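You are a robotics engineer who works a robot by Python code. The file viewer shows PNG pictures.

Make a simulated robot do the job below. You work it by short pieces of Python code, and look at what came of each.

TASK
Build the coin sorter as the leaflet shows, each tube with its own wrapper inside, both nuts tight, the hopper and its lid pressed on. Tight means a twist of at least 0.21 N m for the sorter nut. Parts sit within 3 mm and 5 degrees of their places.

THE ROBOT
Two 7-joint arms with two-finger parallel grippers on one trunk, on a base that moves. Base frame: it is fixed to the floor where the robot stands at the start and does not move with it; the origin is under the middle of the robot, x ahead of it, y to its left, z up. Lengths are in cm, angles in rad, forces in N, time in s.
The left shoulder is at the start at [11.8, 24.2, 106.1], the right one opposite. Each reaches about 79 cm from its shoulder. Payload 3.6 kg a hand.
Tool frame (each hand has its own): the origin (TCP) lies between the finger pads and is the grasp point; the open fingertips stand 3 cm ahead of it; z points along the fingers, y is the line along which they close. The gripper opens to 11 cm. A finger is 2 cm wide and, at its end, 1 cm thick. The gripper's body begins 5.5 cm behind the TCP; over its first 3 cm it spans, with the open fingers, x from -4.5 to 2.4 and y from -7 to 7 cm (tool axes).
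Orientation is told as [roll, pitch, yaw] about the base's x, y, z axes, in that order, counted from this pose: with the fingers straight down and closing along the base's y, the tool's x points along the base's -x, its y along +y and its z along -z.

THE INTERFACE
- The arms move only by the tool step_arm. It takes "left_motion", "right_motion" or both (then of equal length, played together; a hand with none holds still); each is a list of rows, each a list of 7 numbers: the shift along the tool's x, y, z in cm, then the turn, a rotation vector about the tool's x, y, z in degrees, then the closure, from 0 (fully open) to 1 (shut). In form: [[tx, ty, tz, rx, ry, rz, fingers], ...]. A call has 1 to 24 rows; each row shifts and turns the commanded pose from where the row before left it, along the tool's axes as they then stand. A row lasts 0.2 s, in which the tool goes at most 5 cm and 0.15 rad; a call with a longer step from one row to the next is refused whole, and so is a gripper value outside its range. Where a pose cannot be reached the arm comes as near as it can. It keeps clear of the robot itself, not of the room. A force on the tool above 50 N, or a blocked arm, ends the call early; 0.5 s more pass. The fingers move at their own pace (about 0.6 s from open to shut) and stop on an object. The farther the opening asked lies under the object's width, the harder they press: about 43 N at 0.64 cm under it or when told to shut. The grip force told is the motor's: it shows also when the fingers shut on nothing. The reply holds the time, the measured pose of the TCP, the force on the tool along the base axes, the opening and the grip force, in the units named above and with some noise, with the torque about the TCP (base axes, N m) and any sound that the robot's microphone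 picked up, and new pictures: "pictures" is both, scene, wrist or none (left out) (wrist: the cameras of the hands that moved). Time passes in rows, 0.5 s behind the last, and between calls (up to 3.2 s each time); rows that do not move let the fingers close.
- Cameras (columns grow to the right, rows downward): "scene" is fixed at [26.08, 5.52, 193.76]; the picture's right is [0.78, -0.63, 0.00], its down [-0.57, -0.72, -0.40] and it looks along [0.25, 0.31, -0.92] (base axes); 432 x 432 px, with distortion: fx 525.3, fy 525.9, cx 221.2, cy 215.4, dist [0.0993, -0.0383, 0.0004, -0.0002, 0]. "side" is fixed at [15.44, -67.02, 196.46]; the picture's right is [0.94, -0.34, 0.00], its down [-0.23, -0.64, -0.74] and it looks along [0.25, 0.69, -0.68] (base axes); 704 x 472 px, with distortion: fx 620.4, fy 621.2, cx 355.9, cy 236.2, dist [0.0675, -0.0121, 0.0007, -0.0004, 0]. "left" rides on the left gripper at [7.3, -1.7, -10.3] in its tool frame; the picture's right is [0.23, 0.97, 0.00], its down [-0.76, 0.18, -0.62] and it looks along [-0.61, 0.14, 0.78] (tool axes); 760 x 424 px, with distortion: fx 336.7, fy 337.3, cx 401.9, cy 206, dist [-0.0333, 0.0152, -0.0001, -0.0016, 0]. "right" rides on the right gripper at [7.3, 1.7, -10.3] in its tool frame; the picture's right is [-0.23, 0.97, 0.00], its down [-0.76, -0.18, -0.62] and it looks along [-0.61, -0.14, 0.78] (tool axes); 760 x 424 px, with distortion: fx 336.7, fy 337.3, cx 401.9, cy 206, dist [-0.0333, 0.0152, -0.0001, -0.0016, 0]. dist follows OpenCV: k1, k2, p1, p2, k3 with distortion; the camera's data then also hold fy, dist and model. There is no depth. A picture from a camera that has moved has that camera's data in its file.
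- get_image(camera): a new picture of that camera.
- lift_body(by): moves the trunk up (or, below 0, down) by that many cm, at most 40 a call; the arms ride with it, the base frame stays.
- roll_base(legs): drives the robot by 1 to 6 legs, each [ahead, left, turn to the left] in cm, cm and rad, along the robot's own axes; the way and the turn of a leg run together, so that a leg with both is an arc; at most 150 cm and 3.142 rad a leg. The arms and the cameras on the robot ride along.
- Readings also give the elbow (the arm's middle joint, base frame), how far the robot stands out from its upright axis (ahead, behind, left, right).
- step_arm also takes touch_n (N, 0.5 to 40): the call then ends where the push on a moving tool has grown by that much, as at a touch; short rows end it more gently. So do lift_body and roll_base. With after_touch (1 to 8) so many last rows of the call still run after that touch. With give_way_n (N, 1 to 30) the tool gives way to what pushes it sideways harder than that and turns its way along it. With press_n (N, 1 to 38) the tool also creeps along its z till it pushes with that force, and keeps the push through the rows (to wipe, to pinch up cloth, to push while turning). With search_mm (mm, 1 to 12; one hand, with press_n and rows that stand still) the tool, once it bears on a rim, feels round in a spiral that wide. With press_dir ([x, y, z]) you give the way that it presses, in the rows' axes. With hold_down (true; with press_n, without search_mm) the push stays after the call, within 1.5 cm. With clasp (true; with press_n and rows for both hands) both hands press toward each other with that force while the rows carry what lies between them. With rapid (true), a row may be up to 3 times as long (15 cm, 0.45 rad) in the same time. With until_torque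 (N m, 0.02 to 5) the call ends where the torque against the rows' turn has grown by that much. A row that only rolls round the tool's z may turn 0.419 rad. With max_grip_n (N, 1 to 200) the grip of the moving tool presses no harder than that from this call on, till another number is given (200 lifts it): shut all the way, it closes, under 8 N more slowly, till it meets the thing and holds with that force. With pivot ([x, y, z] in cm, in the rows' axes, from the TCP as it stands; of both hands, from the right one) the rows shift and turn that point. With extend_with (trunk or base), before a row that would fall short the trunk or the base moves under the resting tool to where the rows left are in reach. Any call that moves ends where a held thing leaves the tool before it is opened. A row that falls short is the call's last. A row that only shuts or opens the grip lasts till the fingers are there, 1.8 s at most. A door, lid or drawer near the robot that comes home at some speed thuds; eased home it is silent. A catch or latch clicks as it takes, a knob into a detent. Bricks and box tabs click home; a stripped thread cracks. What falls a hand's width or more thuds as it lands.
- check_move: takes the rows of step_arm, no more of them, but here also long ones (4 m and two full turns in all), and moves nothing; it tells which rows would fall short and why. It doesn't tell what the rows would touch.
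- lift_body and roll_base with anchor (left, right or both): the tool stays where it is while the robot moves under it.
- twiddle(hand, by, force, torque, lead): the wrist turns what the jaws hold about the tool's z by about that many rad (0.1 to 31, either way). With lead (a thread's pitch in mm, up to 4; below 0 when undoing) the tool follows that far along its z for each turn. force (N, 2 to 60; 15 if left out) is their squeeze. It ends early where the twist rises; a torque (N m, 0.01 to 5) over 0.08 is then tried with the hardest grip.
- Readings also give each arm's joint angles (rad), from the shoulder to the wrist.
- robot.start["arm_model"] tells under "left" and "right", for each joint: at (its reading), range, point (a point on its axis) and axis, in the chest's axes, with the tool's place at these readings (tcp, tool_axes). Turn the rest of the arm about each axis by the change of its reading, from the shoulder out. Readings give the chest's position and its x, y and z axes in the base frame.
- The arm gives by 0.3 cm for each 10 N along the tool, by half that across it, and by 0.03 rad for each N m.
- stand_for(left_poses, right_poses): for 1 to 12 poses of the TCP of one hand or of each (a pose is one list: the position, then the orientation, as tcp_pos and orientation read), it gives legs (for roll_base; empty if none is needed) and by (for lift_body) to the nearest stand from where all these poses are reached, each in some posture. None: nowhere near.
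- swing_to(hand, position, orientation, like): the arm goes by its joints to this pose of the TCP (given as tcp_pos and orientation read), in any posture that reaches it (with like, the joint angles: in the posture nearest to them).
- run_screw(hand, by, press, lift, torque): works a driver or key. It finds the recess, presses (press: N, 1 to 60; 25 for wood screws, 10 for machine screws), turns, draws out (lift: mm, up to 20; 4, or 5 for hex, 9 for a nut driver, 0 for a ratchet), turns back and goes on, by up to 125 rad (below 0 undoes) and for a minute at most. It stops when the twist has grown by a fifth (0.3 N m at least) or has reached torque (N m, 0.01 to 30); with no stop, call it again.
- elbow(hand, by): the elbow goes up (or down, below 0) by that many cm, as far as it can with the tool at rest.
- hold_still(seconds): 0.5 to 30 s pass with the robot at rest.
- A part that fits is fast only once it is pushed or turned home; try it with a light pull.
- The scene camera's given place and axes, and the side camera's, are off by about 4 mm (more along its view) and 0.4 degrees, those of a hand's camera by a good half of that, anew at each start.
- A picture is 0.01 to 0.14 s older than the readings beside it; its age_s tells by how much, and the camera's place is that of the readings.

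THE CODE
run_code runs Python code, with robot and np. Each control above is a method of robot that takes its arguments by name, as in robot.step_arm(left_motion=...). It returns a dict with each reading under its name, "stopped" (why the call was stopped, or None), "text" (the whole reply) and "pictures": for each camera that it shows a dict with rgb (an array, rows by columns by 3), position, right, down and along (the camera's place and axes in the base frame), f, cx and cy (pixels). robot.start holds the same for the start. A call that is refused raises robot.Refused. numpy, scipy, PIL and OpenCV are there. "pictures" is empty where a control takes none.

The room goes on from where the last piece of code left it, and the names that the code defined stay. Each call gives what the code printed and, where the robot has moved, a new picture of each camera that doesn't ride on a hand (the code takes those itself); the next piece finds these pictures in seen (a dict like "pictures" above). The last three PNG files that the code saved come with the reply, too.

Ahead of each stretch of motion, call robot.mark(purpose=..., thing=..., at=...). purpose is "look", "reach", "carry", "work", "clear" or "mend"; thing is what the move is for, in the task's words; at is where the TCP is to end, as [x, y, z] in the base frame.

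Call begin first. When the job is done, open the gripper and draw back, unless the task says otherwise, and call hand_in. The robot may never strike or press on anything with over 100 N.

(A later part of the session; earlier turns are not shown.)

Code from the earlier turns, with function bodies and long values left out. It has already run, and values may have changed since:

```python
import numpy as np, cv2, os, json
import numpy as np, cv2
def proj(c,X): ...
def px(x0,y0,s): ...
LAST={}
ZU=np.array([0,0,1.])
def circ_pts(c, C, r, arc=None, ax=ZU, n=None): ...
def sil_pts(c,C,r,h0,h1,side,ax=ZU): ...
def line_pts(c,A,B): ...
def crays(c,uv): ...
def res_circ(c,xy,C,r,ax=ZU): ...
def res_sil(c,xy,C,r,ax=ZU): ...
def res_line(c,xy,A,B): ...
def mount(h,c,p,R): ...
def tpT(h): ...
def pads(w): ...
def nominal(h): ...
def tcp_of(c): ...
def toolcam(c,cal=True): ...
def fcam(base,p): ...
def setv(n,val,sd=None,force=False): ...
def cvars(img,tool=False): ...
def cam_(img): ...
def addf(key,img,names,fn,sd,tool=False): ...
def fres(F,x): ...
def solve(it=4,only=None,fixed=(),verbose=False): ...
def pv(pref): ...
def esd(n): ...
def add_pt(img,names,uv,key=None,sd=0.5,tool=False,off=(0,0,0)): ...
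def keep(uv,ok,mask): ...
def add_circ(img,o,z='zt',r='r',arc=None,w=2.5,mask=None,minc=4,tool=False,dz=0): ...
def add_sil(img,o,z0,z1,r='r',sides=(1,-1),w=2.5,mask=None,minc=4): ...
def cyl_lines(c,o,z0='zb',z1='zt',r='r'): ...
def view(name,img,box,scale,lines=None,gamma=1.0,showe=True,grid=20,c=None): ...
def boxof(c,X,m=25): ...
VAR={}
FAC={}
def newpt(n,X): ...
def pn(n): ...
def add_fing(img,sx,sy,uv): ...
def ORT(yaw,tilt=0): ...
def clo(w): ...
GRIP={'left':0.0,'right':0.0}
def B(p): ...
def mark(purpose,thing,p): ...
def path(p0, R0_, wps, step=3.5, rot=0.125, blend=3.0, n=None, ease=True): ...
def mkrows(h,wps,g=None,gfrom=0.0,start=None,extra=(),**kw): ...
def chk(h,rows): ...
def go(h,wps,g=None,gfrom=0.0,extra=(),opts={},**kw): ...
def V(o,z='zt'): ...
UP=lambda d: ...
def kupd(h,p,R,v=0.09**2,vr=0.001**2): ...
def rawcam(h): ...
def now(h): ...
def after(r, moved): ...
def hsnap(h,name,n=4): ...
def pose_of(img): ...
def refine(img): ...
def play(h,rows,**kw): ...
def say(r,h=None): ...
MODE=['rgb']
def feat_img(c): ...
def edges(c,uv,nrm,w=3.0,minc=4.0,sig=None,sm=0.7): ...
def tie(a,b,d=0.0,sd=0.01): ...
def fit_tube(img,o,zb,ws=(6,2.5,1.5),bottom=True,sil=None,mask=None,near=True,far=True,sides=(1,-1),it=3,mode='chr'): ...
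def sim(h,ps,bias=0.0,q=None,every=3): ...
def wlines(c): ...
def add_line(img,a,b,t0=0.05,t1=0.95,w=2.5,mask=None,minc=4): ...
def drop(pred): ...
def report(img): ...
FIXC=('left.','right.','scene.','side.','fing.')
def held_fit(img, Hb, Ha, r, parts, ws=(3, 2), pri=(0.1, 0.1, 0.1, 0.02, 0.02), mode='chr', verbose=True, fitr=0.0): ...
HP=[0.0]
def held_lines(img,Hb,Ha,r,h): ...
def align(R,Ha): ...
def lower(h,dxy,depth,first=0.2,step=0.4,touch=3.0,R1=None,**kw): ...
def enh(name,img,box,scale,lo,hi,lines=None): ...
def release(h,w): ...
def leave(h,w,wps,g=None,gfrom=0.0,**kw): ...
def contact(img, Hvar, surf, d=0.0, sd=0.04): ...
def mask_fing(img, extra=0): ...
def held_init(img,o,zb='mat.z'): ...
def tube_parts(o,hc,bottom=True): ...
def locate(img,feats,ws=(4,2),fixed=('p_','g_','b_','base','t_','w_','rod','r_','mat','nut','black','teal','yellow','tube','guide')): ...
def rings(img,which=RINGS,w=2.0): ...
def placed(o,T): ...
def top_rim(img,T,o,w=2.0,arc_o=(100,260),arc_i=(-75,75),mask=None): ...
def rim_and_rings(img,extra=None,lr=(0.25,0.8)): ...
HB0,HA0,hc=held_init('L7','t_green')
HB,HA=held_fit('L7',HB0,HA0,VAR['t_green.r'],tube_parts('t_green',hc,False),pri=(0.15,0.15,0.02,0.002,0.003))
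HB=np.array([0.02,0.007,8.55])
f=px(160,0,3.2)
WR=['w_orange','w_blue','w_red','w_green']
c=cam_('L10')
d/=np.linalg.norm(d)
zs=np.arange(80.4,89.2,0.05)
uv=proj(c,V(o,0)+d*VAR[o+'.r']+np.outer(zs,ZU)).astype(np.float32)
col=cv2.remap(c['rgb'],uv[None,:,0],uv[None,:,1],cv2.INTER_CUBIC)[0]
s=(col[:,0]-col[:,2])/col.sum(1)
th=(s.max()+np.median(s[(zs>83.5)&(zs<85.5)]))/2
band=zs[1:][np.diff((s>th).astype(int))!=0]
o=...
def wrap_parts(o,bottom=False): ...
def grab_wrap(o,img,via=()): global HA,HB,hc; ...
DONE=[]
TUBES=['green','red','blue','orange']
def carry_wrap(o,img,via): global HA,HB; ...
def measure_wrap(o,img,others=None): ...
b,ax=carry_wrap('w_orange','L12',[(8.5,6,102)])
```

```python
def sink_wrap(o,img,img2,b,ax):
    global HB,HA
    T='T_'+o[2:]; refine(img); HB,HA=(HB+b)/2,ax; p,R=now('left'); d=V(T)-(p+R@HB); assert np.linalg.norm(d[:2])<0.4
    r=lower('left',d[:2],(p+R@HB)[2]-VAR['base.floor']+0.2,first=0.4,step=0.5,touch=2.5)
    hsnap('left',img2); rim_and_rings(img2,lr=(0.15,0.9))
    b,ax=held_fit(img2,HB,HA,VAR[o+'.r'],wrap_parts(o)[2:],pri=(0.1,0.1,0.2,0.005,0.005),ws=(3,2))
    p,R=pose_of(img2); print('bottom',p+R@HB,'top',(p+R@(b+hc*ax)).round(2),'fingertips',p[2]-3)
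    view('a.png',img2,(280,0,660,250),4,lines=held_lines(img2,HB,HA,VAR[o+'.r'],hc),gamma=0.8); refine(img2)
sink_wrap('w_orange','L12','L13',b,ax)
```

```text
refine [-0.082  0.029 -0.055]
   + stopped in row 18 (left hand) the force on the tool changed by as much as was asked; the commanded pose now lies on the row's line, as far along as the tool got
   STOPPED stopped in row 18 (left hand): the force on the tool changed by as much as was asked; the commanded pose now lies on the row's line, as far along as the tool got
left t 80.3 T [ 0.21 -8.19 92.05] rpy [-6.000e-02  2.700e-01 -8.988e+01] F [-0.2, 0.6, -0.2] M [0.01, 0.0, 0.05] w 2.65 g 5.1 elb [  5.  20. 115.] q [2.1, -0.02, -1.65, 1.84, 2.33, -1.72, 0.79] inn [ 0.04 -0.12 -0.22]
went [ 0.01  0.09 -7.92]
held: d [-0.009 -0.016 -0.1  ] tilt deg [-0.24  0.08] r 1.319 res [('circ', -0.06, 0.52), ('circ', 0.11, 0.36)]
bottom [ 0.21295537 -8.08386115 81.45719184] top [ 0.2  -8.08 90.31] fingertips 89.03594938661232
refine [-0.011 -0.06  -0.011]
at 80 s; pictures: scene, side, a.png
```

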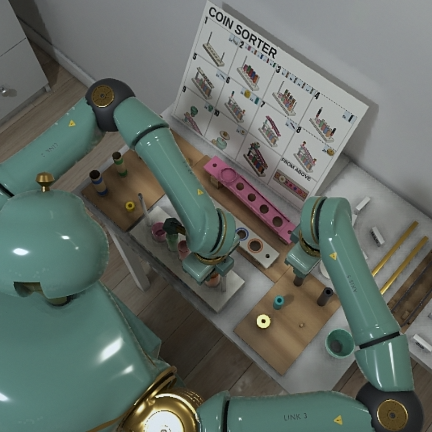

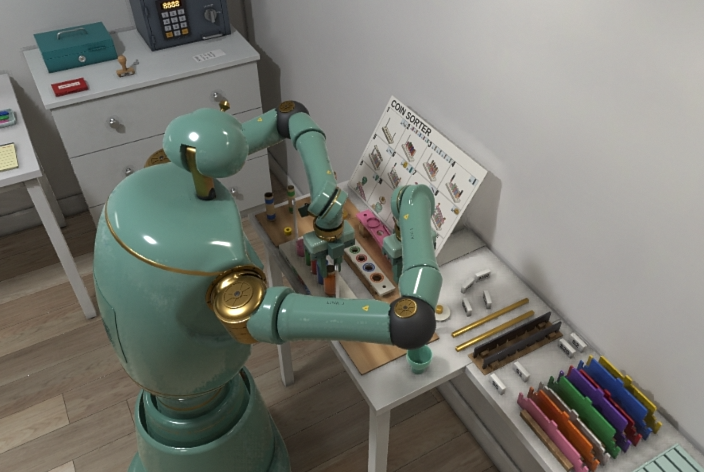

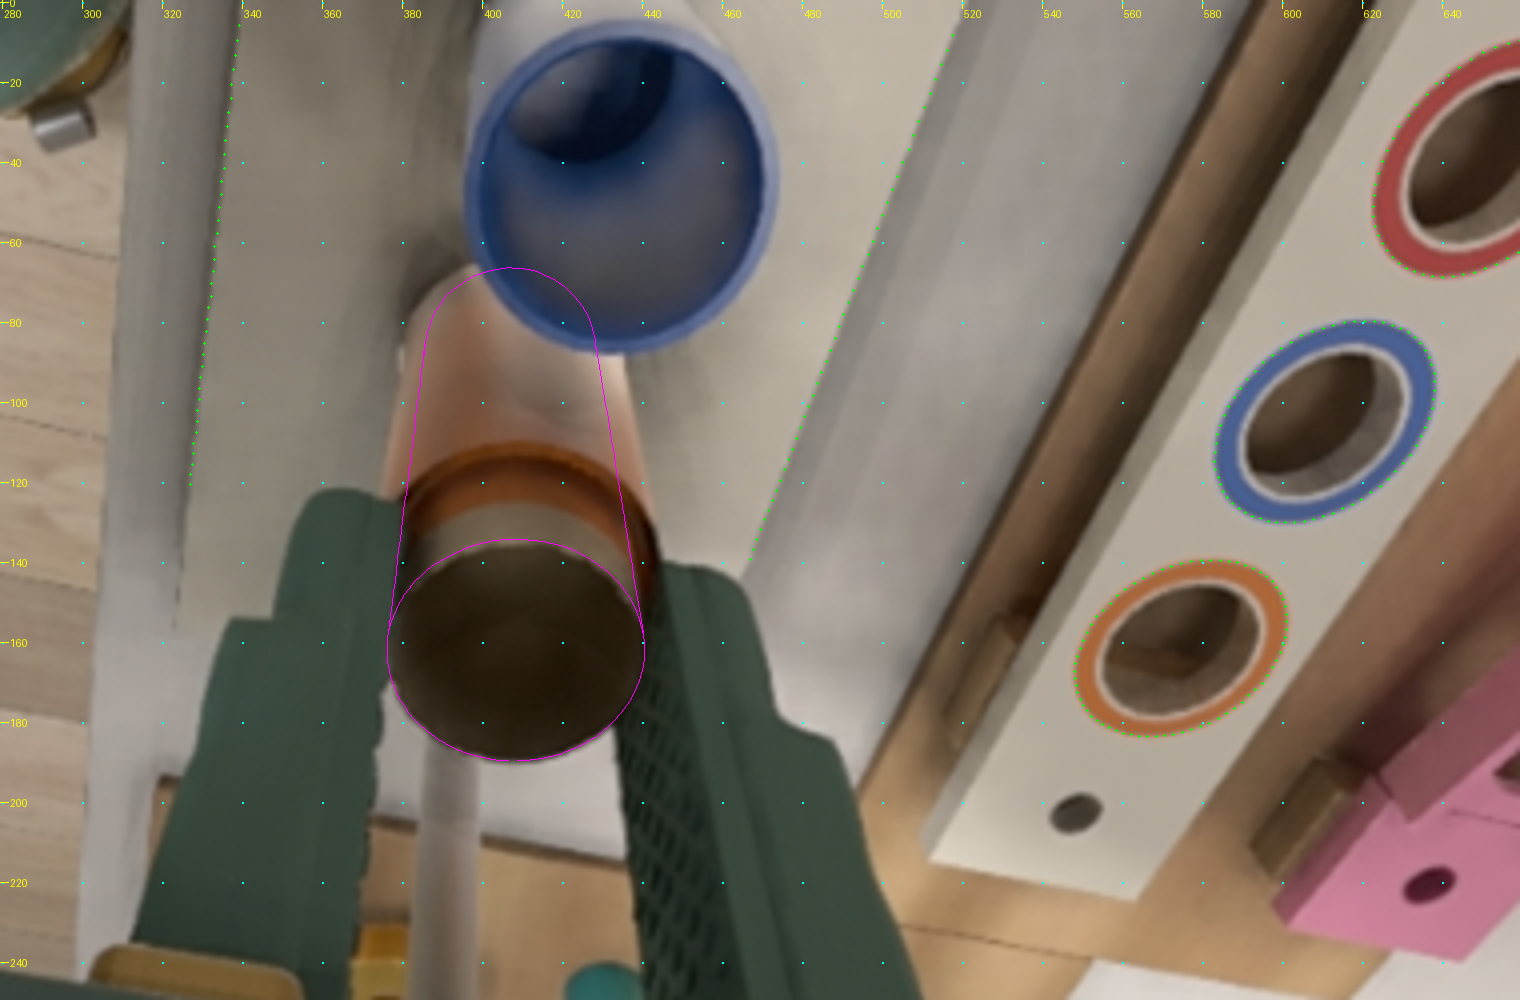

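```python
def let_wrap(o,w=3.9,up=4.0):
    p,R=now('left'); DONE.append(o); mark('clear',o[2:]+' wrapper',p+UP(up))
    return leave('left',w,[(p+UP(up),R)],step=3)
r=let_wrap('w_orange')
Pg=V('w_blue')+UP(1.9)
via=[(np.array([0.5,4,102.]),ORT(-90)),(np.array([0,16,102.]),ORT(-90)),(Pg+UP(6),ORT(-90))]
rows,ps=mkrows('left',via+[(Pg,ORT(-90))],blend=4,step=3.2); print(len(rows),chk('left',rows)); sim('left',ps);
```

```text
3 rows -> [ 0.2  -8.25 96.04]
left t 81.7 T [ 0.24 -8.26 96.02] rpy [ -0.11   0.21 -89.92] F [-0.5, 0.3, -0.4] M [0.02, 0.0, 0.0] w 3.95 g 0.1 elb [  4.  20. 117.] q [2.19, -0.01, -1.6, 1.81, 2.45, -1.76, 0.78] inn [ 0.09 -0.01 -0.04]
15 True
0 [ 0.3 -7.3 96.5] [ 2.2   0.02 -1.59  1.84  2.46 -1.77  0.78] 0.0 elb [  4.  21. 118.] wr [  0.  -7. 115.]
3 [  0.4   1.  100.5] [ 2.28  0.29 -1.55  2.03  2.59 -1.83  0.74] 0.0 elb [  3.  30. 120.] wr [  0.   1. 120.]
6 [  0.2  10.1 102. ] [ 2.32  0.61 -1.54  2.21  2.69 -1.92  0.67] 0.0 elb [ -1.  39. 119.] wr [  0.  10. 121.]
9 [ -0.4  19.3 100.4] [ 2.3   0.95 -1.55  2.36  2.71 -2.03  0.55] 0.0 elb [ -7.  47. 116.] wr [ -0.  19. 119.]
12 [-1.1 25.9 95.1] [ 2.15  1.24 -1.58  2.47  2.54 -2.05  0.37] 0.0 elb [-13.  52. 111.] wr [ -1.  26. 114.]
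14 [-1.1 25.9 91.2] [ 2.02  1.26 -1.61  2.51  2.35 -1.96  0.33] 0.0 elb [-13.  52. 109.] wr [ -1.  26. 110.]
at 82 s; pictures: scene, side
```

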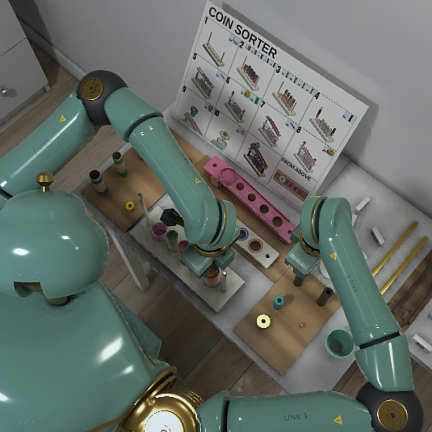

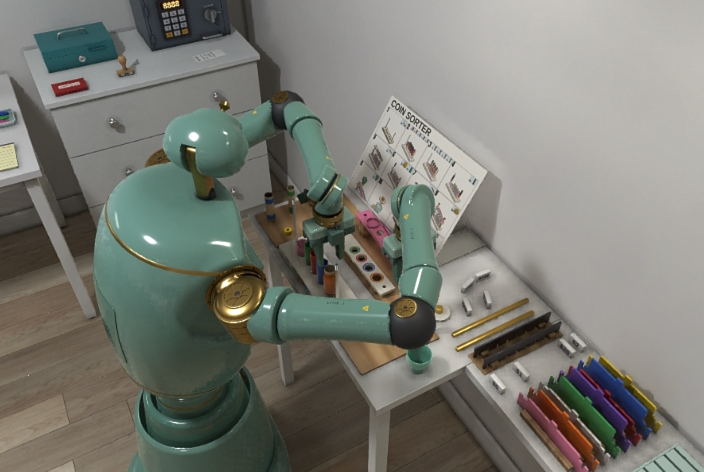

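```python
def grab_wrap(o,img,via=(),check=False):
    global HB,HA,hc
    Pg=V(o)+UP(1.9); mark('reach',o[2:]+' wrapper',Pg)
    r=go('left',list(via)+[(Pg,ORT(-90))],extra=[] if check else [GRIP['left'],1.0],step=3.2 if via else 2.0,blend=4,opts=dict(max_grip_n=5))
    if check:
        p,R=now('left'); assert np.linalg.norm(p-Pg)<0.35 and abs(R[2,2]+1)<2e-4 and not r['stopped']
        r=play('left',[[0,0,0,0,0,0,1.0]],max_grip_n=5)
    hsnap('left',img)
    for w in (3,1.5):
        mk=mask_fing(img); MODE[0]='chr'
        for o2 in WR:
            if o2!=o and o2 not in DONE and abs(VAR[o2+'.u']-VAR[o+'.u'])<21:
                for i in (1,2,3): add_circ(img,o2,z=f'band.z{i}',w=w,arc=(-70,70),mask=mk,minc=8)
        MODE[0]='rgb'; add_circ(img,'yellow',r='ri',w=w,mask=mk)
        if any(k[0]==img for k in FAC): solve(3,only=lambda k:k[0]==img,fixed=FIXC+('w_','band','yellow'))
    report(img)
    HB0,HA0,hc=held_init(img,o); HP[0]=hc-0.5
    HB,HA=held_fit(img,HB0,HA0,VAR[o+'.r'],wrap_parts(o),pri=(0.2,0.2,0.03,0.015,0.015),ws=(4,2,1.5)); print(HB,HA,hc)
    refine(img)
    view('a.png',img,(240,20,570,230),4.5,lines=held_lines(img,HB,HA,VAR[o+'.r'],hc))
grab_wrap('w_blue','L14',via,check=True)
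```

```text
15 rows -> [-1.12 25.94 91.19]
left t 85.1 T [-1.01 25.99 91.25] rpy [-5.000e-02 -2.000e-02 -9.033e+01] F [0.1, 0.4, 0.5] M [0.0, -0.03, -0.03] w 3.95 g 0.0 elb [-12.  53. 108.] q [2.03, 1.26, -1.59, 2.51, 2.38, -1.98, 0.33] inn [0.14 0.06 0.06]
   + left_mean force [-0.05, 0.08, 0.43]
   + right_mean force [0.01, -0.2, 0.03]
left t 87.3 T [-1.   25.99 91.27] rpy [-1.200e-01 -7.000e-02 -9.033e+01] F [0.3, 0.1, 1.7] M [-0.02, -0.07, -0.02] w 2.32 g 8.2 elb [-12.  53. 108.] q [2.03, 1.26, -1.59, 2.51, 2.38, -1.98, 0.33] inn [0.02 0.01 0.06]
L14 {'c:w_red:band.z1:r': (15, -0.03, 0.1), 'c:w_red:band.z2:r': (14, 0.05, 0.18), 'c:w_red:band.z3:r': (7, -0.06, 0.2), 'c:w_green:band.z1:r': (19, 0.12, 0.48), 'c:w_green:band.z2:r': (23, -0.04, 0.21), 'c:w_green:band.z3:r': (22, -0.03, 0.2), 'c:yellow:zt:ri': (19, -0.08, 0.22)}
held: d [ 0.002  0.005 -0.029] tilt deg [-0.08  0.98] r 1.168 res [('circ', 0.04, 0.25), ('circ', 0.03, 0.16), ('circ', -0.11, 0.33), ('circ', 0.32, 0.47)]
[-0.05670397 -0.09701182 10.65386608] [-5.34108339e-04  1.35570699e-02 -9.99907956e-01] 8.751536483508076
refine [ 0.019  0.028 -0.046]
at 87 s; pictures: scene, side, a.png
```

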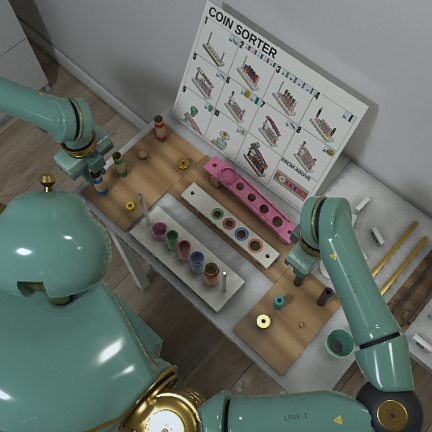

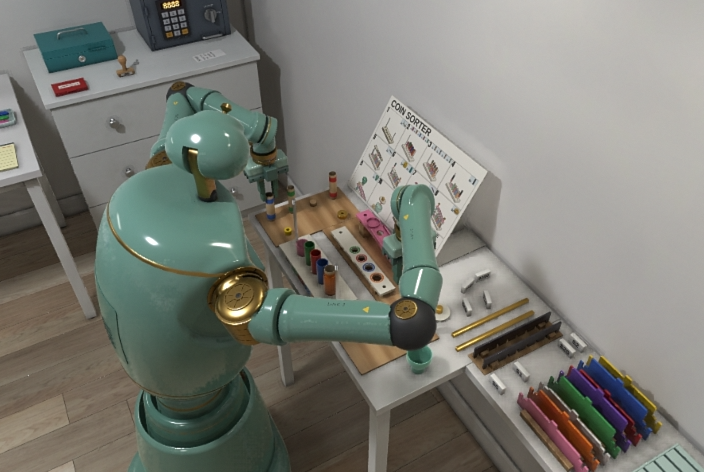

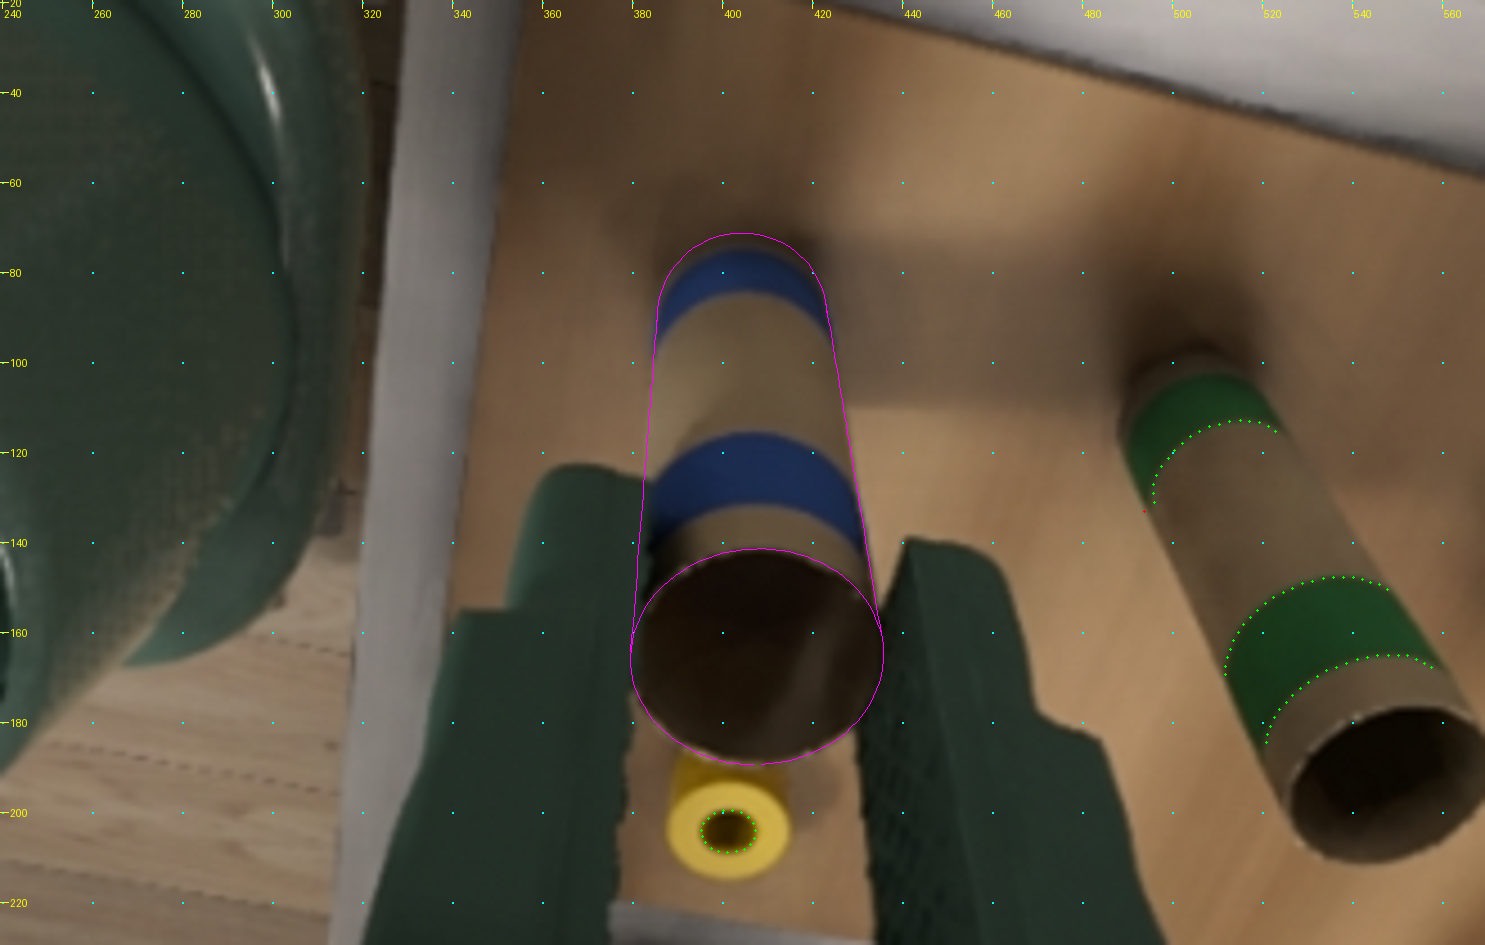

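```python
HB[1]=0.025; HA=np.array([HA[0],0,-1.]); HA/=np.linalg.norm(HA)
b,ax=carry_wrap('w_blue','L15',[(5,16,102.3),(5,6,102.3)])
```

```text
14 rows -> [  0.19  -3.91 100.27]
left t 91.1 T [  0.26  -3.84 100.27] rpy [ 3.400e-01  5.000e-02 -8.992e+01] F [0.8, 0.0, 1.0] M [-0.02, 0.02, 0.01] w 2.32 g 7.7 elb [  3.  25. 120.] q [2.3, 0.13, -1.54, 1.91, 2.59, -1.82, 0.78] inn [ 0.09  0.08 -0.01]
L15 {'c:g_green:zt:ro': (43, 0.02, 0.1), 'c:g_red:zt:ro': (49, 0.01, 0.11), 'c:g_blue:zt:ro': (51, 0.04, 0.12), 'c:g_orange:zt:ro': (54, 0.12, 0.16), 'l:b_FL:b_FR': (44, -0.04, 0.17), 'l:b_NL:b_NR': (39, 0.03, 0.1), 'c:T_blue:zt:t_blue.ri': (14, -0.01, 0.44), 'c:T_red:zt:t_red.r': (46, 0.03, 0.29), 'c:T_red:zt:t_red.ri': (7, -0.03, 0.21)}
held: d [ 0.016 -0.129 -0.042] tilt deg [-0.05  0.79] r 1.168 res [('circ', 0.08, 0.18), ('circ', -0.04, 0.14), ('circ', -0.04, 0.43), ('circ', 0.54, 0.37)]
[-0.04073606 -0.10387999 10.6116107 ] bottom - tube [-0.017  0.085  0.985] axis [ 8.e-03 -3.e-04  1.e+00]
T_blue u=0.213(0.018) v=-3.971(0.019) zt=88.626(0.059)
at 91 s; pictures: scene, side, a.png
```

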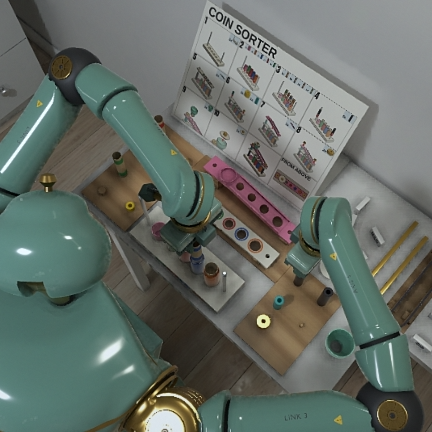

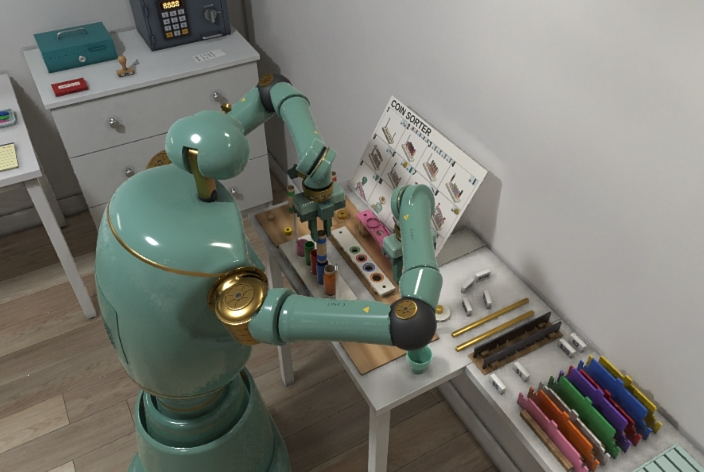

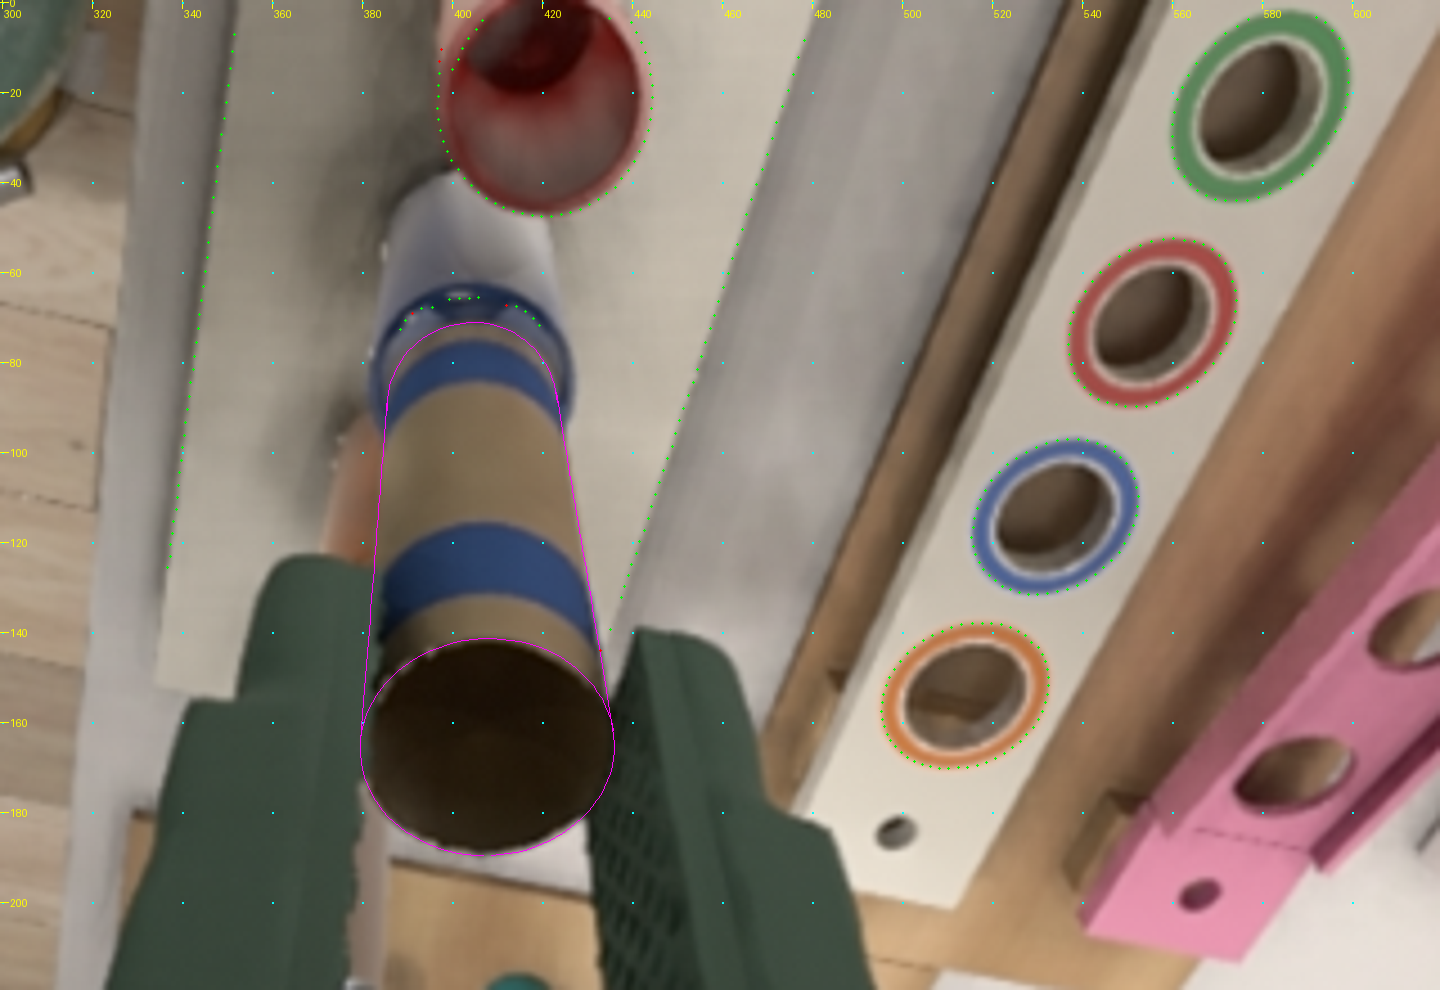

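```python
def sink_wrap(o,img,img2,b,ax):
    global HB,HA
    T='T_'+o[2:]; refine(img); HB,HA=b+np.array([-0.02,0,0.03]),ax; p,R=now('left'); R1=align(R,HA); d=V(T)-(p+R1@HB); assert np.linalg.norm(d[:2])<0.4
    r=lower('left',d[:2],(p+R@HB)[2]-VAR['base.floor']+0.15,first=0.3,step=0.5,touch=2.5,R1=R1)
    hsnap('left',img2); rim_and_rings(img2,lr=(0.15,0.9))
    b,ax=held_fit(img2,HB,HA,VAR[o+'.r'],wrap_parts(o)[2:],pri=(0.1,0.1,0.2,0.005,0.005),ws=(3,2))
    p,R=pose_of(img2); print('bottom',p+R@HB,'top',(p+R@(b+hc*ax)).round(2),'fingertips',p[2]-3)
    view('a.png',img2,(280,0,660,250),4,lines=held_lines(img2,HB,HA,VAR[o+'.r'],hc),gamma=0.8); refine(img2)
    return (p+R@HB)[2]
z=sink_wrap('w_blue','L15','L16',b,ax)
```

```text
refine [-0.022 -0.012 -0.044]
   + stopped in row 18 (left hand) the force on the tool changed by as much as was asked; the commanded pose now lies on the row's line, as far along as the tool got
   STOPPED stopped in row 18 (left hand): the force on the tool changed by as much as was asked; the commanded pose now lies on the row's line, as far along as the tool got
left t 95.4 T [ 0.14 -3.98 92.17] rpy [ 6.700e-01 -4.000e-02 -8.985e+01] F [-0.4, 0.0, 0.5] M [0.0, -0.01, 0.01] w 2.33 g 4.2 elb [  5.  24. 115.] q [2.13, 0.12, -1.64, 2.0, 2.33, -1.72, 0.82] inn [ 0.09  0.08 -0.01]
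went [-0.1  -0.13 -8.06]
held: d [-0.02   0.013 -0.154] tilt deg [-0.38 -0.08] r 1.168 res [('circ', -0.14, 0.35), ('circ', 0.41, 0.51)]
bottom [ 8.01304526e-02 -3.96018845e+00  8.14884080e+01] top [ 0.1  -3.92 90.39] fingertips 89.13050304831435
refine [-0.076  0.087 -0.036]
at 95 s; pictures: scene, side, a.png
```

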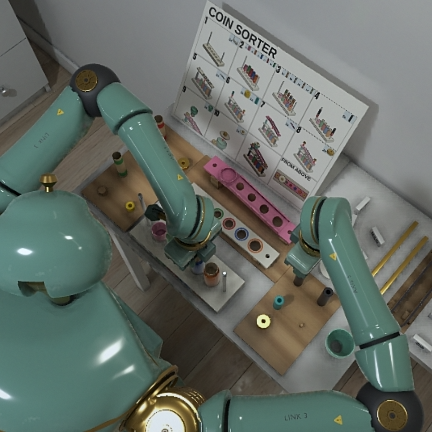

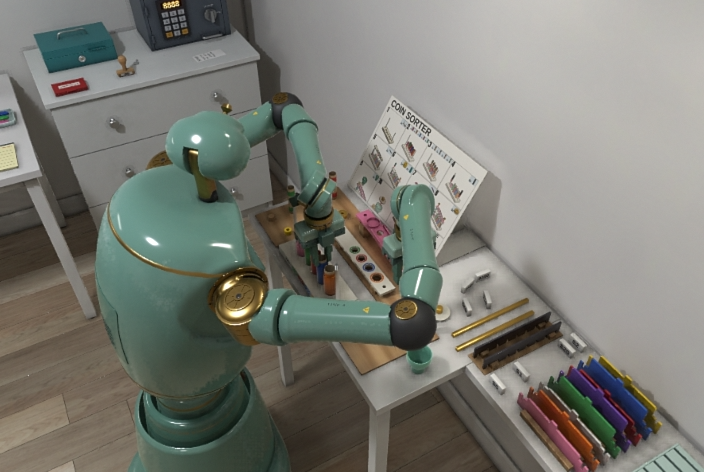

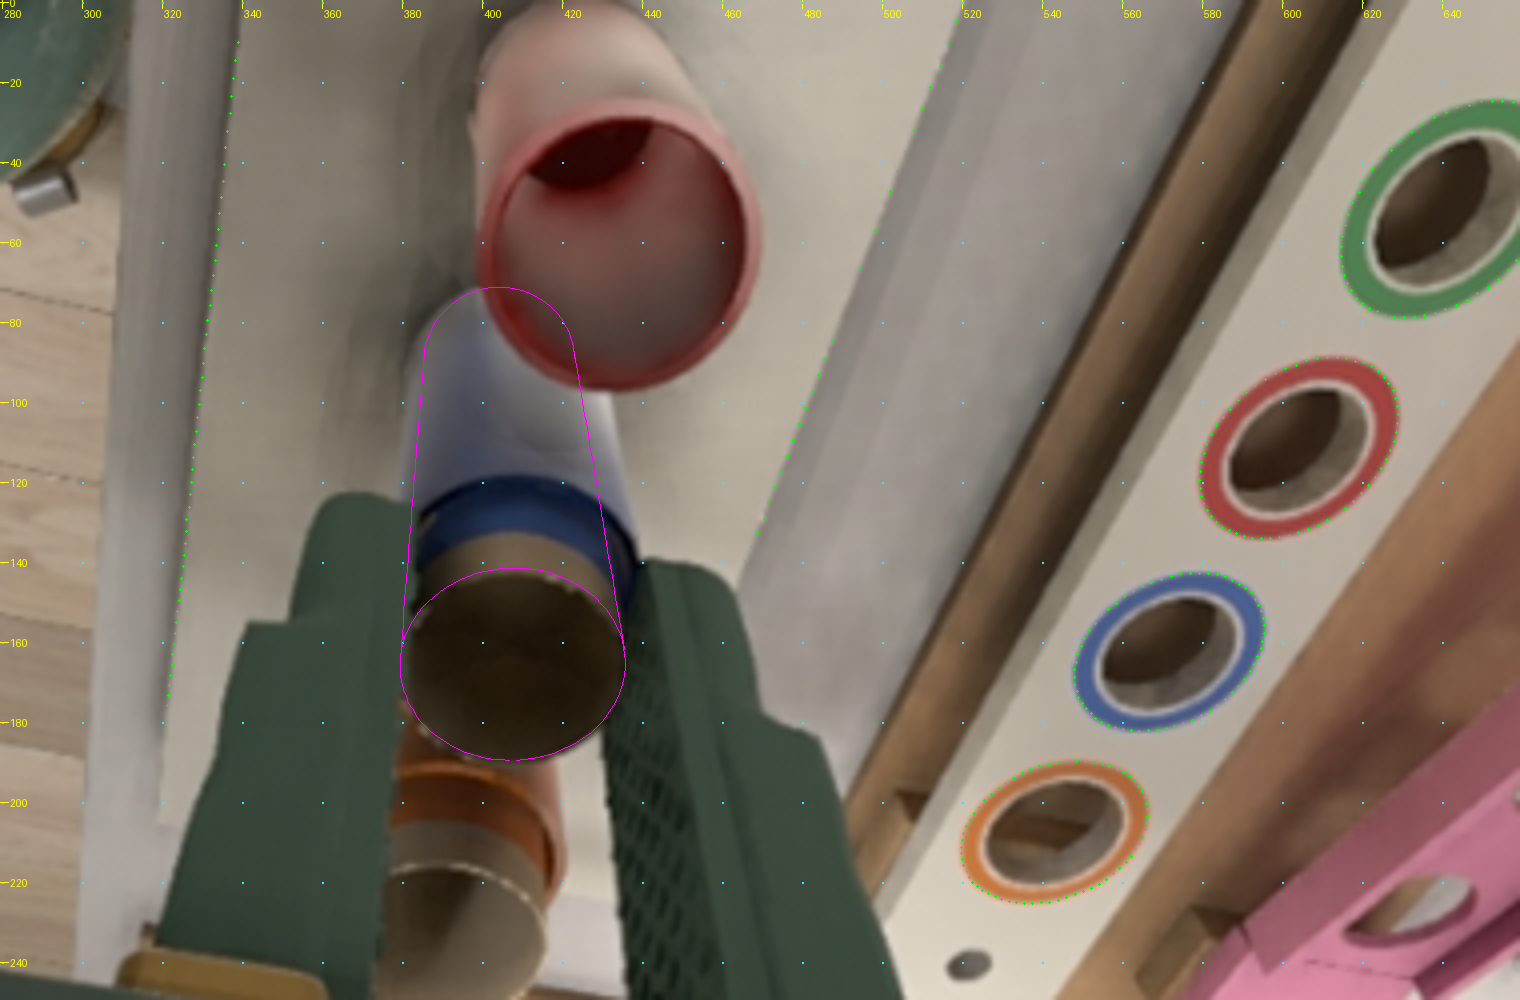

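```python
r=let_wrap('w_blue',3.6)
Pg=V('w_red')+UP(1.9)
grab_wrap('w_red','L17',[(np.array([9,7,97.]),ORT(-90)),(Pg+UP(5.5),ORT(-90))])
assert 1.8<LAST['left_gripper_width']<2.4 and np.linalg.norm(HB[:2])<0.35
os.replace('a.png','b.png')
b,ax=carry_wrap('w_red','L18',[(9,10,102)])
```

```text
3 rows -> [ 6.000e-02 -3.900e+00  9.613e+01]
left t 96.6 T [ 4.00e-02 -3.92e+00  9.61e+01] rpy [ 6.200e-01  2.000e-02 -8.985e+01] F [0.4, 0.2, 0.2] M [0.01, 0.01, -0.01] w 3.66 g 0.2 elb [  5.  25. 118.] q [2.22, 0.12, -1.59, 1.97, 2.46, -1.76, 0.8] inn [-0.05 -0.05 -0.06]
17 rows -> [18.66 25.96 91.24]
   + left_mean force [0.02, -0.12, 0.19]
   + right_mean force [0.0, 0.04, 0.19]
left t 101.3 T [18.61 25.94 91.26] rpy [ 3.000e-02  6.000e-02 -8.996e+01] F [0.3, -0.4, 1.6] M [0.02, 0.05, 0.05] w 2.14 g 4.3 elb [ -2.  46. 108.] q [1.93, 0.87, -1.54, 1.71, 2.31, -2.03, -0.04] inn [-0.07 -0.02  0.03]
L17 {'c:w_green:band.z1:r': (17, -0.03, 0.16), 'c:w_green:band.z2:r': (21, 0.01, 0.16), 'c:w_green:band.z3:r': (22, 0.08, 0.2), 'c:yellow:zt:ri': (16, -0.13, 0.16)}
held: d [ 0.03  -0.011 -0.029] tilt deg [-0.48 -0.16] r 1.052 res [('circ', 0.05, 0.18), ('circ', -0.04, 0.15), ('circ', 0.02, 0.39), ('circ', 0.25, 0.33)]
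[ 0.09182333  0.0238039  10.76564216] [ 0.00893354 -0.00209713 -0.9999579 ] 8.795096909544355
refine [ 0.014 -0.048  0.078]
14 rows -> [  0.27  -0.33 100.4 ]
left t 104.6 T [  0.26  -0.24 100.37] rpy [  0.09   0.54 -90.  ] F [-0.2, -0.5, 0.6] M [0.02, 0.02, -0.01] w 2.14 g 3.8 elb [  3.  28. 120.] q [2.34, 0.25, -1.57, 2.0, 2.62, -1.81, 0.74] inn [-0.02  0.11 -0.03]
L18 {'c:g_green:zt:ro': (47, 0.0, 0.09), 'c:g_red:zt:ro': (48, 0.05, 0.1), 'c:g_blue:zt:ro': (49, 0.11, 0.16), 'c:g_orange:zt:ro': (30, 0.18, 0.22), 'l:b_FL:b_FR': (33, -0.06, 0.14), 'l:b_NL:b_NR': (43, -0.03, 0.1), 'c:T_red:zt:t_red.ri': (13, -0.02, 0.52), 'c:T_green:zt:t_green.r': (46, 0.2, 0.36), 'c:T_green:zt:t_green.ri': (11, -0.04, 0.22)}
held: d [ 0.008 -0.021 -0.015] tilt deg [-0.    0.15] r 1.052 res [('circ', 0.06, 0.18), ('circ', -0.08, 0.31), ('circ', 0.02, 0.35), ('circ', 0.17, 0.33)]
[1.00031228e-01 3.27346794e-03 1.07505621e+01] bottom - tube [0.032 0.097 0.998] axis [-1.4e-03 -1.0e-04  1.0e+00]
T_red u=0.267(0.018) v=-0.151(0.019) zt=88.642(0.058)
at 105 s; pictures: scene, side, b.png, a.png
```

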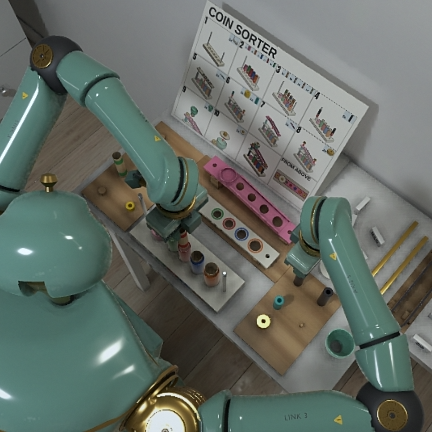

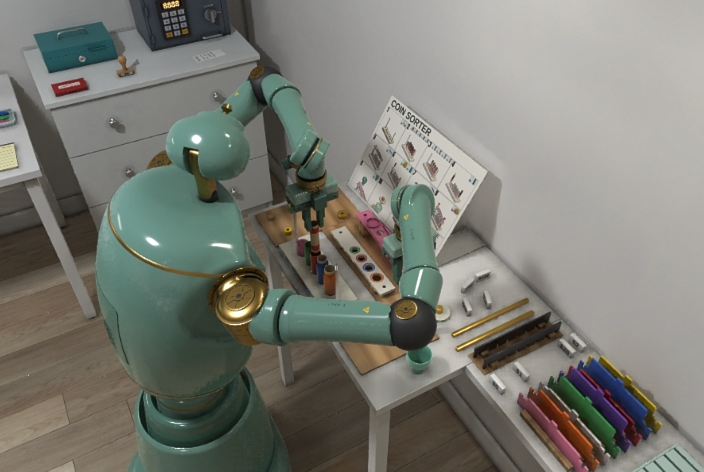

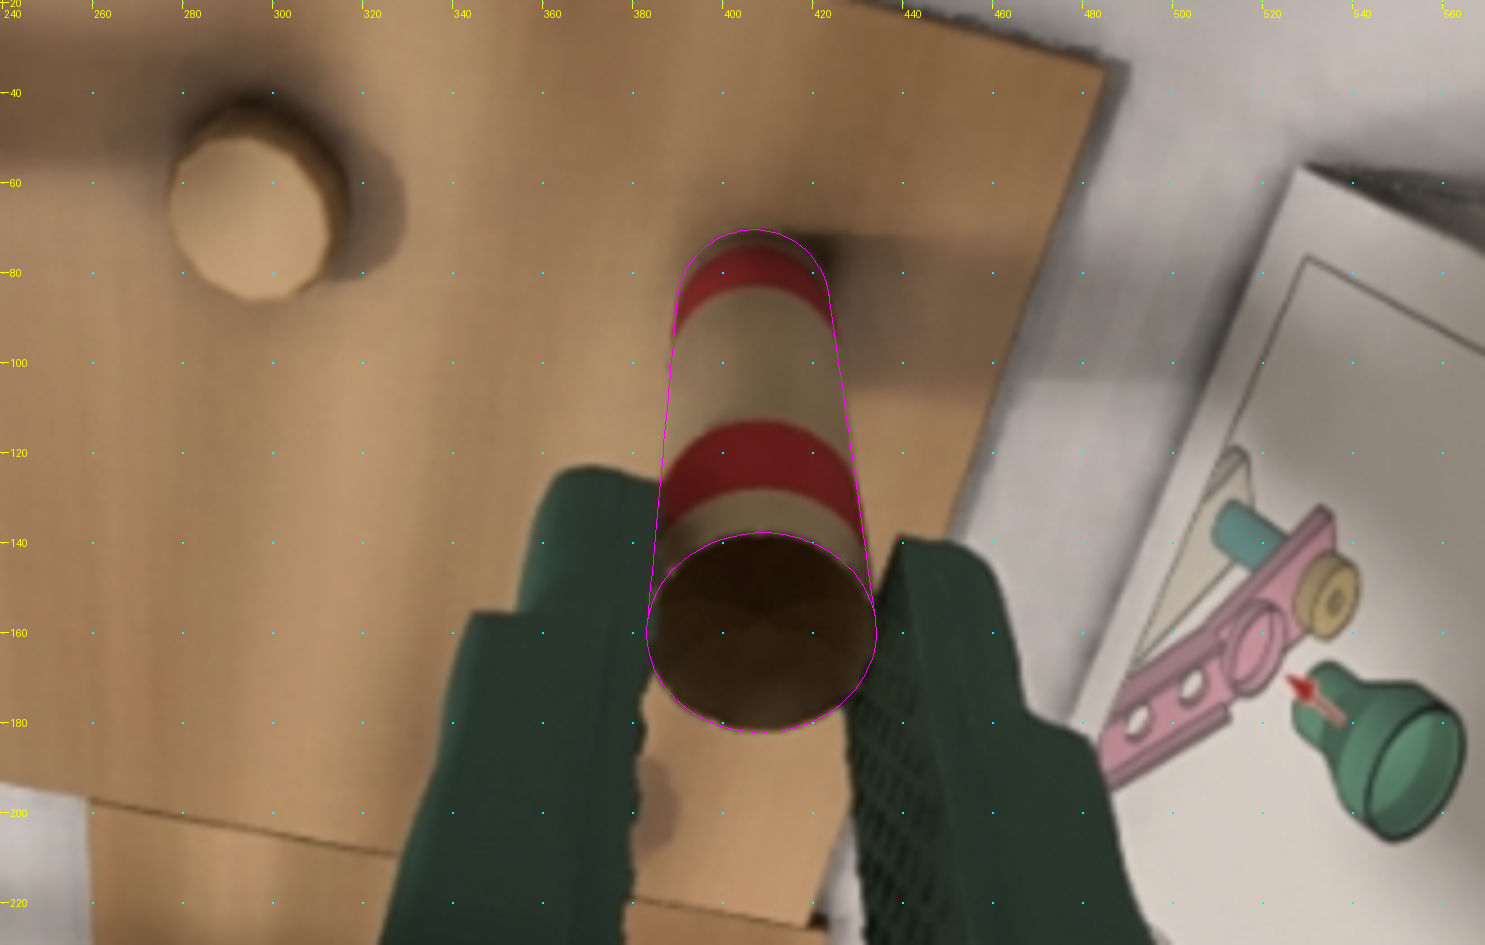

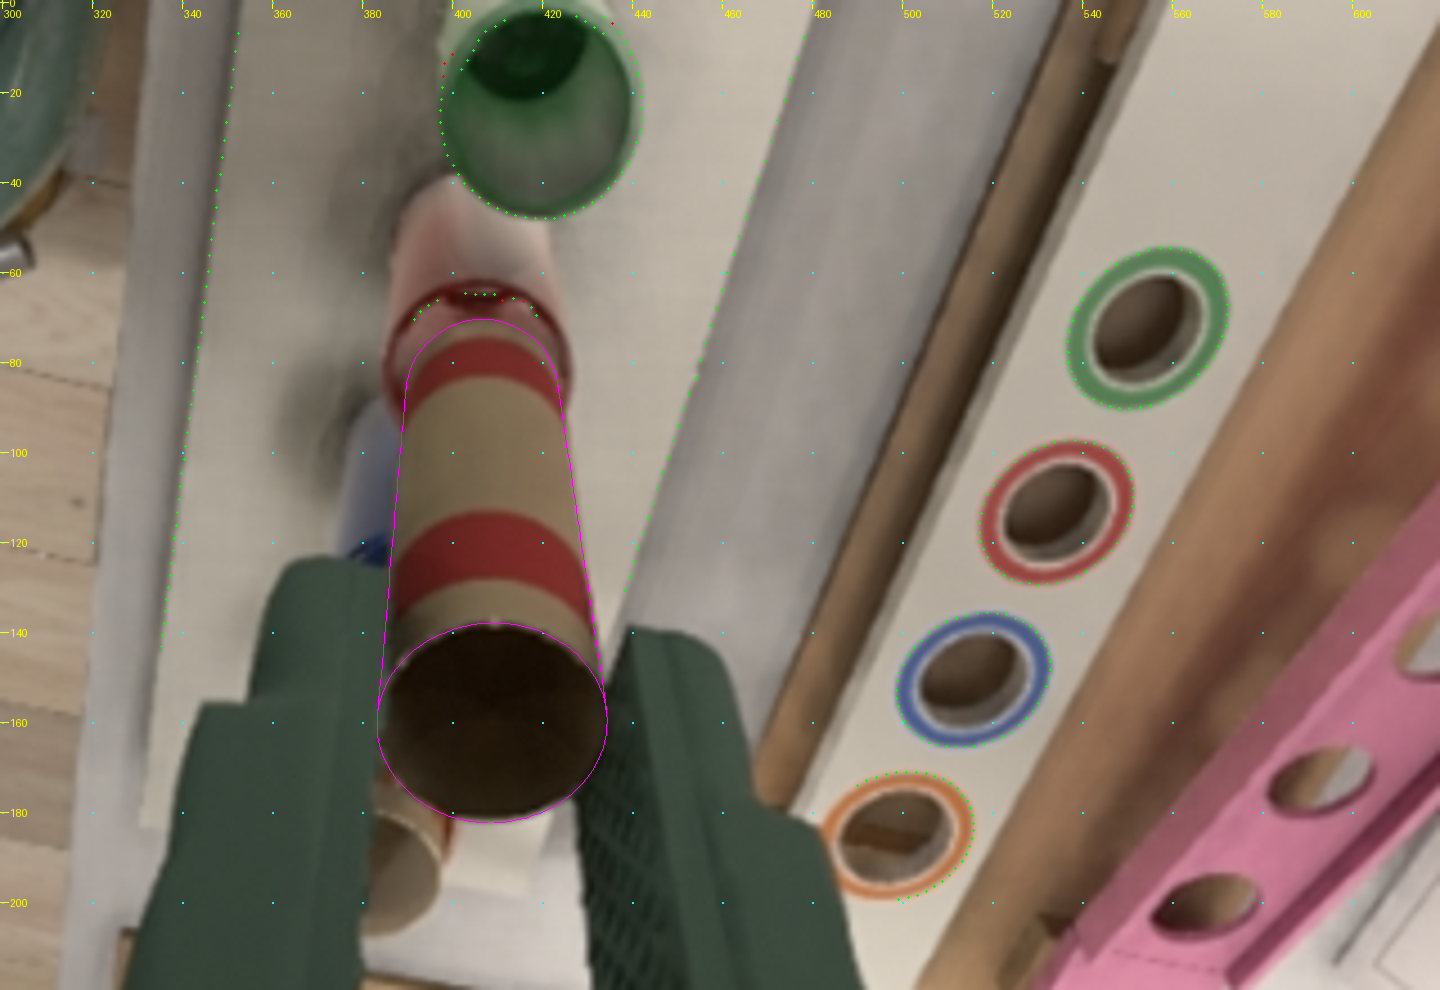

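```python
z=sink_wrap('w_red','L18','L19',b,ax); os.replace('a.png','c.png')
assert z<81.75
r=let_wrap('w_red',3.4)
Pg=V('w_green')+UP(1.9)
grab_wrap('w_green','L20',[(np.array([6.5,5.5,97.5]),ORT(-90)),(np.array([6.8,15,97.5]),ORT(-90)),(Pg+UP(5),ORT(-90))])
assert 1.7<LAST['left_gripper_width']<2.3 and np.linalg.norm(HB[:2])<0.35
os.replace('a.png','b.png')
b,ax=carry_wrap('w_green','L21',[(5.3,10,102.3)])
```

```text
refine [ 0.019 -0.008  0.015]
   + stopped in row 18 (left hand) the force on the tool changed by as much as was asked; the commanded pose now lies on the row's line, as far along as the tool got
   STOPPED stopped in row 18 (left hand): the force on the tool changed by as much as was asked; the commanded pose now lies on the row's line, as far along as the tool got
left t 108.8 T [ 0.28 -0.39 92.2 ] rpy [ 8.000e-02  5.500e-01 -9.006e+01] F [-0.6, 1.0, -1.2] M [-0.01, -0.02, 0.01] w 2.14 g 4.5 elb [  5.  28. 115.] q [2.17, 0.23, -1.67, 2.09, 2.34, -1.69, 0.77] inn [-0.02  0.11 -0.03]
went [-0.   -0.14 -8.19]
held: d [-0.041  0.01  -0.229] tilt deg [-0.19  0.04] r 1.052 res [('circ', -0.04, 0.5), ('circ', 0.17, 0.59)]
bottom [ 0.27328426 -0.12685967 81.407898  ] top [ 0.28 -0.15 90.43] fingertips 89.18720672434978
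refine [-0.018  0.079 -0.015]
3 rows -> [ 0.26 -0.31 96.19]
left t 110.3 T [ 0.27 -0.31 96.22] rpy [-1.000e-02  5.000e-01 -9.001e+01] F [0.1, -0.1, 1.3] M [0.03, 0.04, 0.01] w 3.44 g 0.1 elb [  4.  28. 118.] q [2.26, 0.24, -1.62, 2.06, 2.48, -1.73, 0.75] inn [0.04 0.01 0.07]
15 rows -> [ 5.47 25.95 91.22]
   + left_mean force [-0.01, -0.08, 0.43]
   + right_mean force [0.16, -0.15, 0.07]
left t 114.9 T [ 5.53 25.95 91.28] rpy [ -0.26  -0.18 -90.01] F [0.5, -0.3, 0.7] M [-0.01, -0.06, 0.03] w 2.03 g 3.6 elb [ -9.  51. 110.] q [2.08, 1.14, -1.67, 2.27, 2.35, -1.94, 0.19] inn [ 0.07 -0.    0.07]
L20 {'c:yellow:zt:ri': (19, -0.08, 0.1)}
held: d [ 0.009 -0.002 -0.032] tilt deg [-0.18  0.37] r 1.008 res [('circ', 0.16, 0.37), ('circ', -0.2, 0.22), ('circ', 0.02, 0.49), ('circ', 0.57, 0.35)]
[ 5.03092724e-02 -7.65966209e-03  1.07272683e+01] [-1.31705790e-04  1.80384050e-03 -9.99998364e-01] 8.790979852439264
refine [-0.002 -0.006  0.01 ]
12 rows -> [  0.26   3.36 100.37]
left t 117.7 T [  0.19   3.32 100.11] rpy [  0.56   0.21 -89.96] F [0.2, 0.4, -0.1] M [0.01, -0.01, -0.02] w 2.01 g 3.6 elb [  1.  32. 121.] q [2.37, 0.37, -1.6, 2.11, 2.61, -1.77, 0.69] inn [-0.09 -0.04 -0.33]
L21 {'c:g_green:zt:ro': (46, 0.05, 0.13), 'c:g_red:zt:ro': (46, 0.11, 0.15), 'c:g_blue:zt:ro': (34, 0.18, 0.19), 'c:g_orange:zt:ro': (10, 0.08, 0.13), 'l:b_FL:b_FR': (35, -0.05, 0.13), 'l:b_NL:b_NR': (39, -0.04, 0.09), 'c:T_green:zt:t_green.ri': (14, 0.16, 0.66)}
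held: d [ 0.014 -0.002 -0.027] tilt deg [ 0.02 -0.02] r 1.008 res [('circ', 0.12, 0.21), ('circ', -0.23, 0.18), ('circ', 0.06, 0.29), ('circ', 0.6, 0.37)]
[ 6.42992214e-02 -9.55022094e-03  1.07003500e+01] bottom - tube [ 0.044 -0.     0.734] axis [-0.0076 -0.0043  1.    ]
T_green u=0.263(0.018) v=3.410(0.020) zt=88.639(0.058)
at 118 s; pictures: scene, side, c.png, b.png, a.png
```

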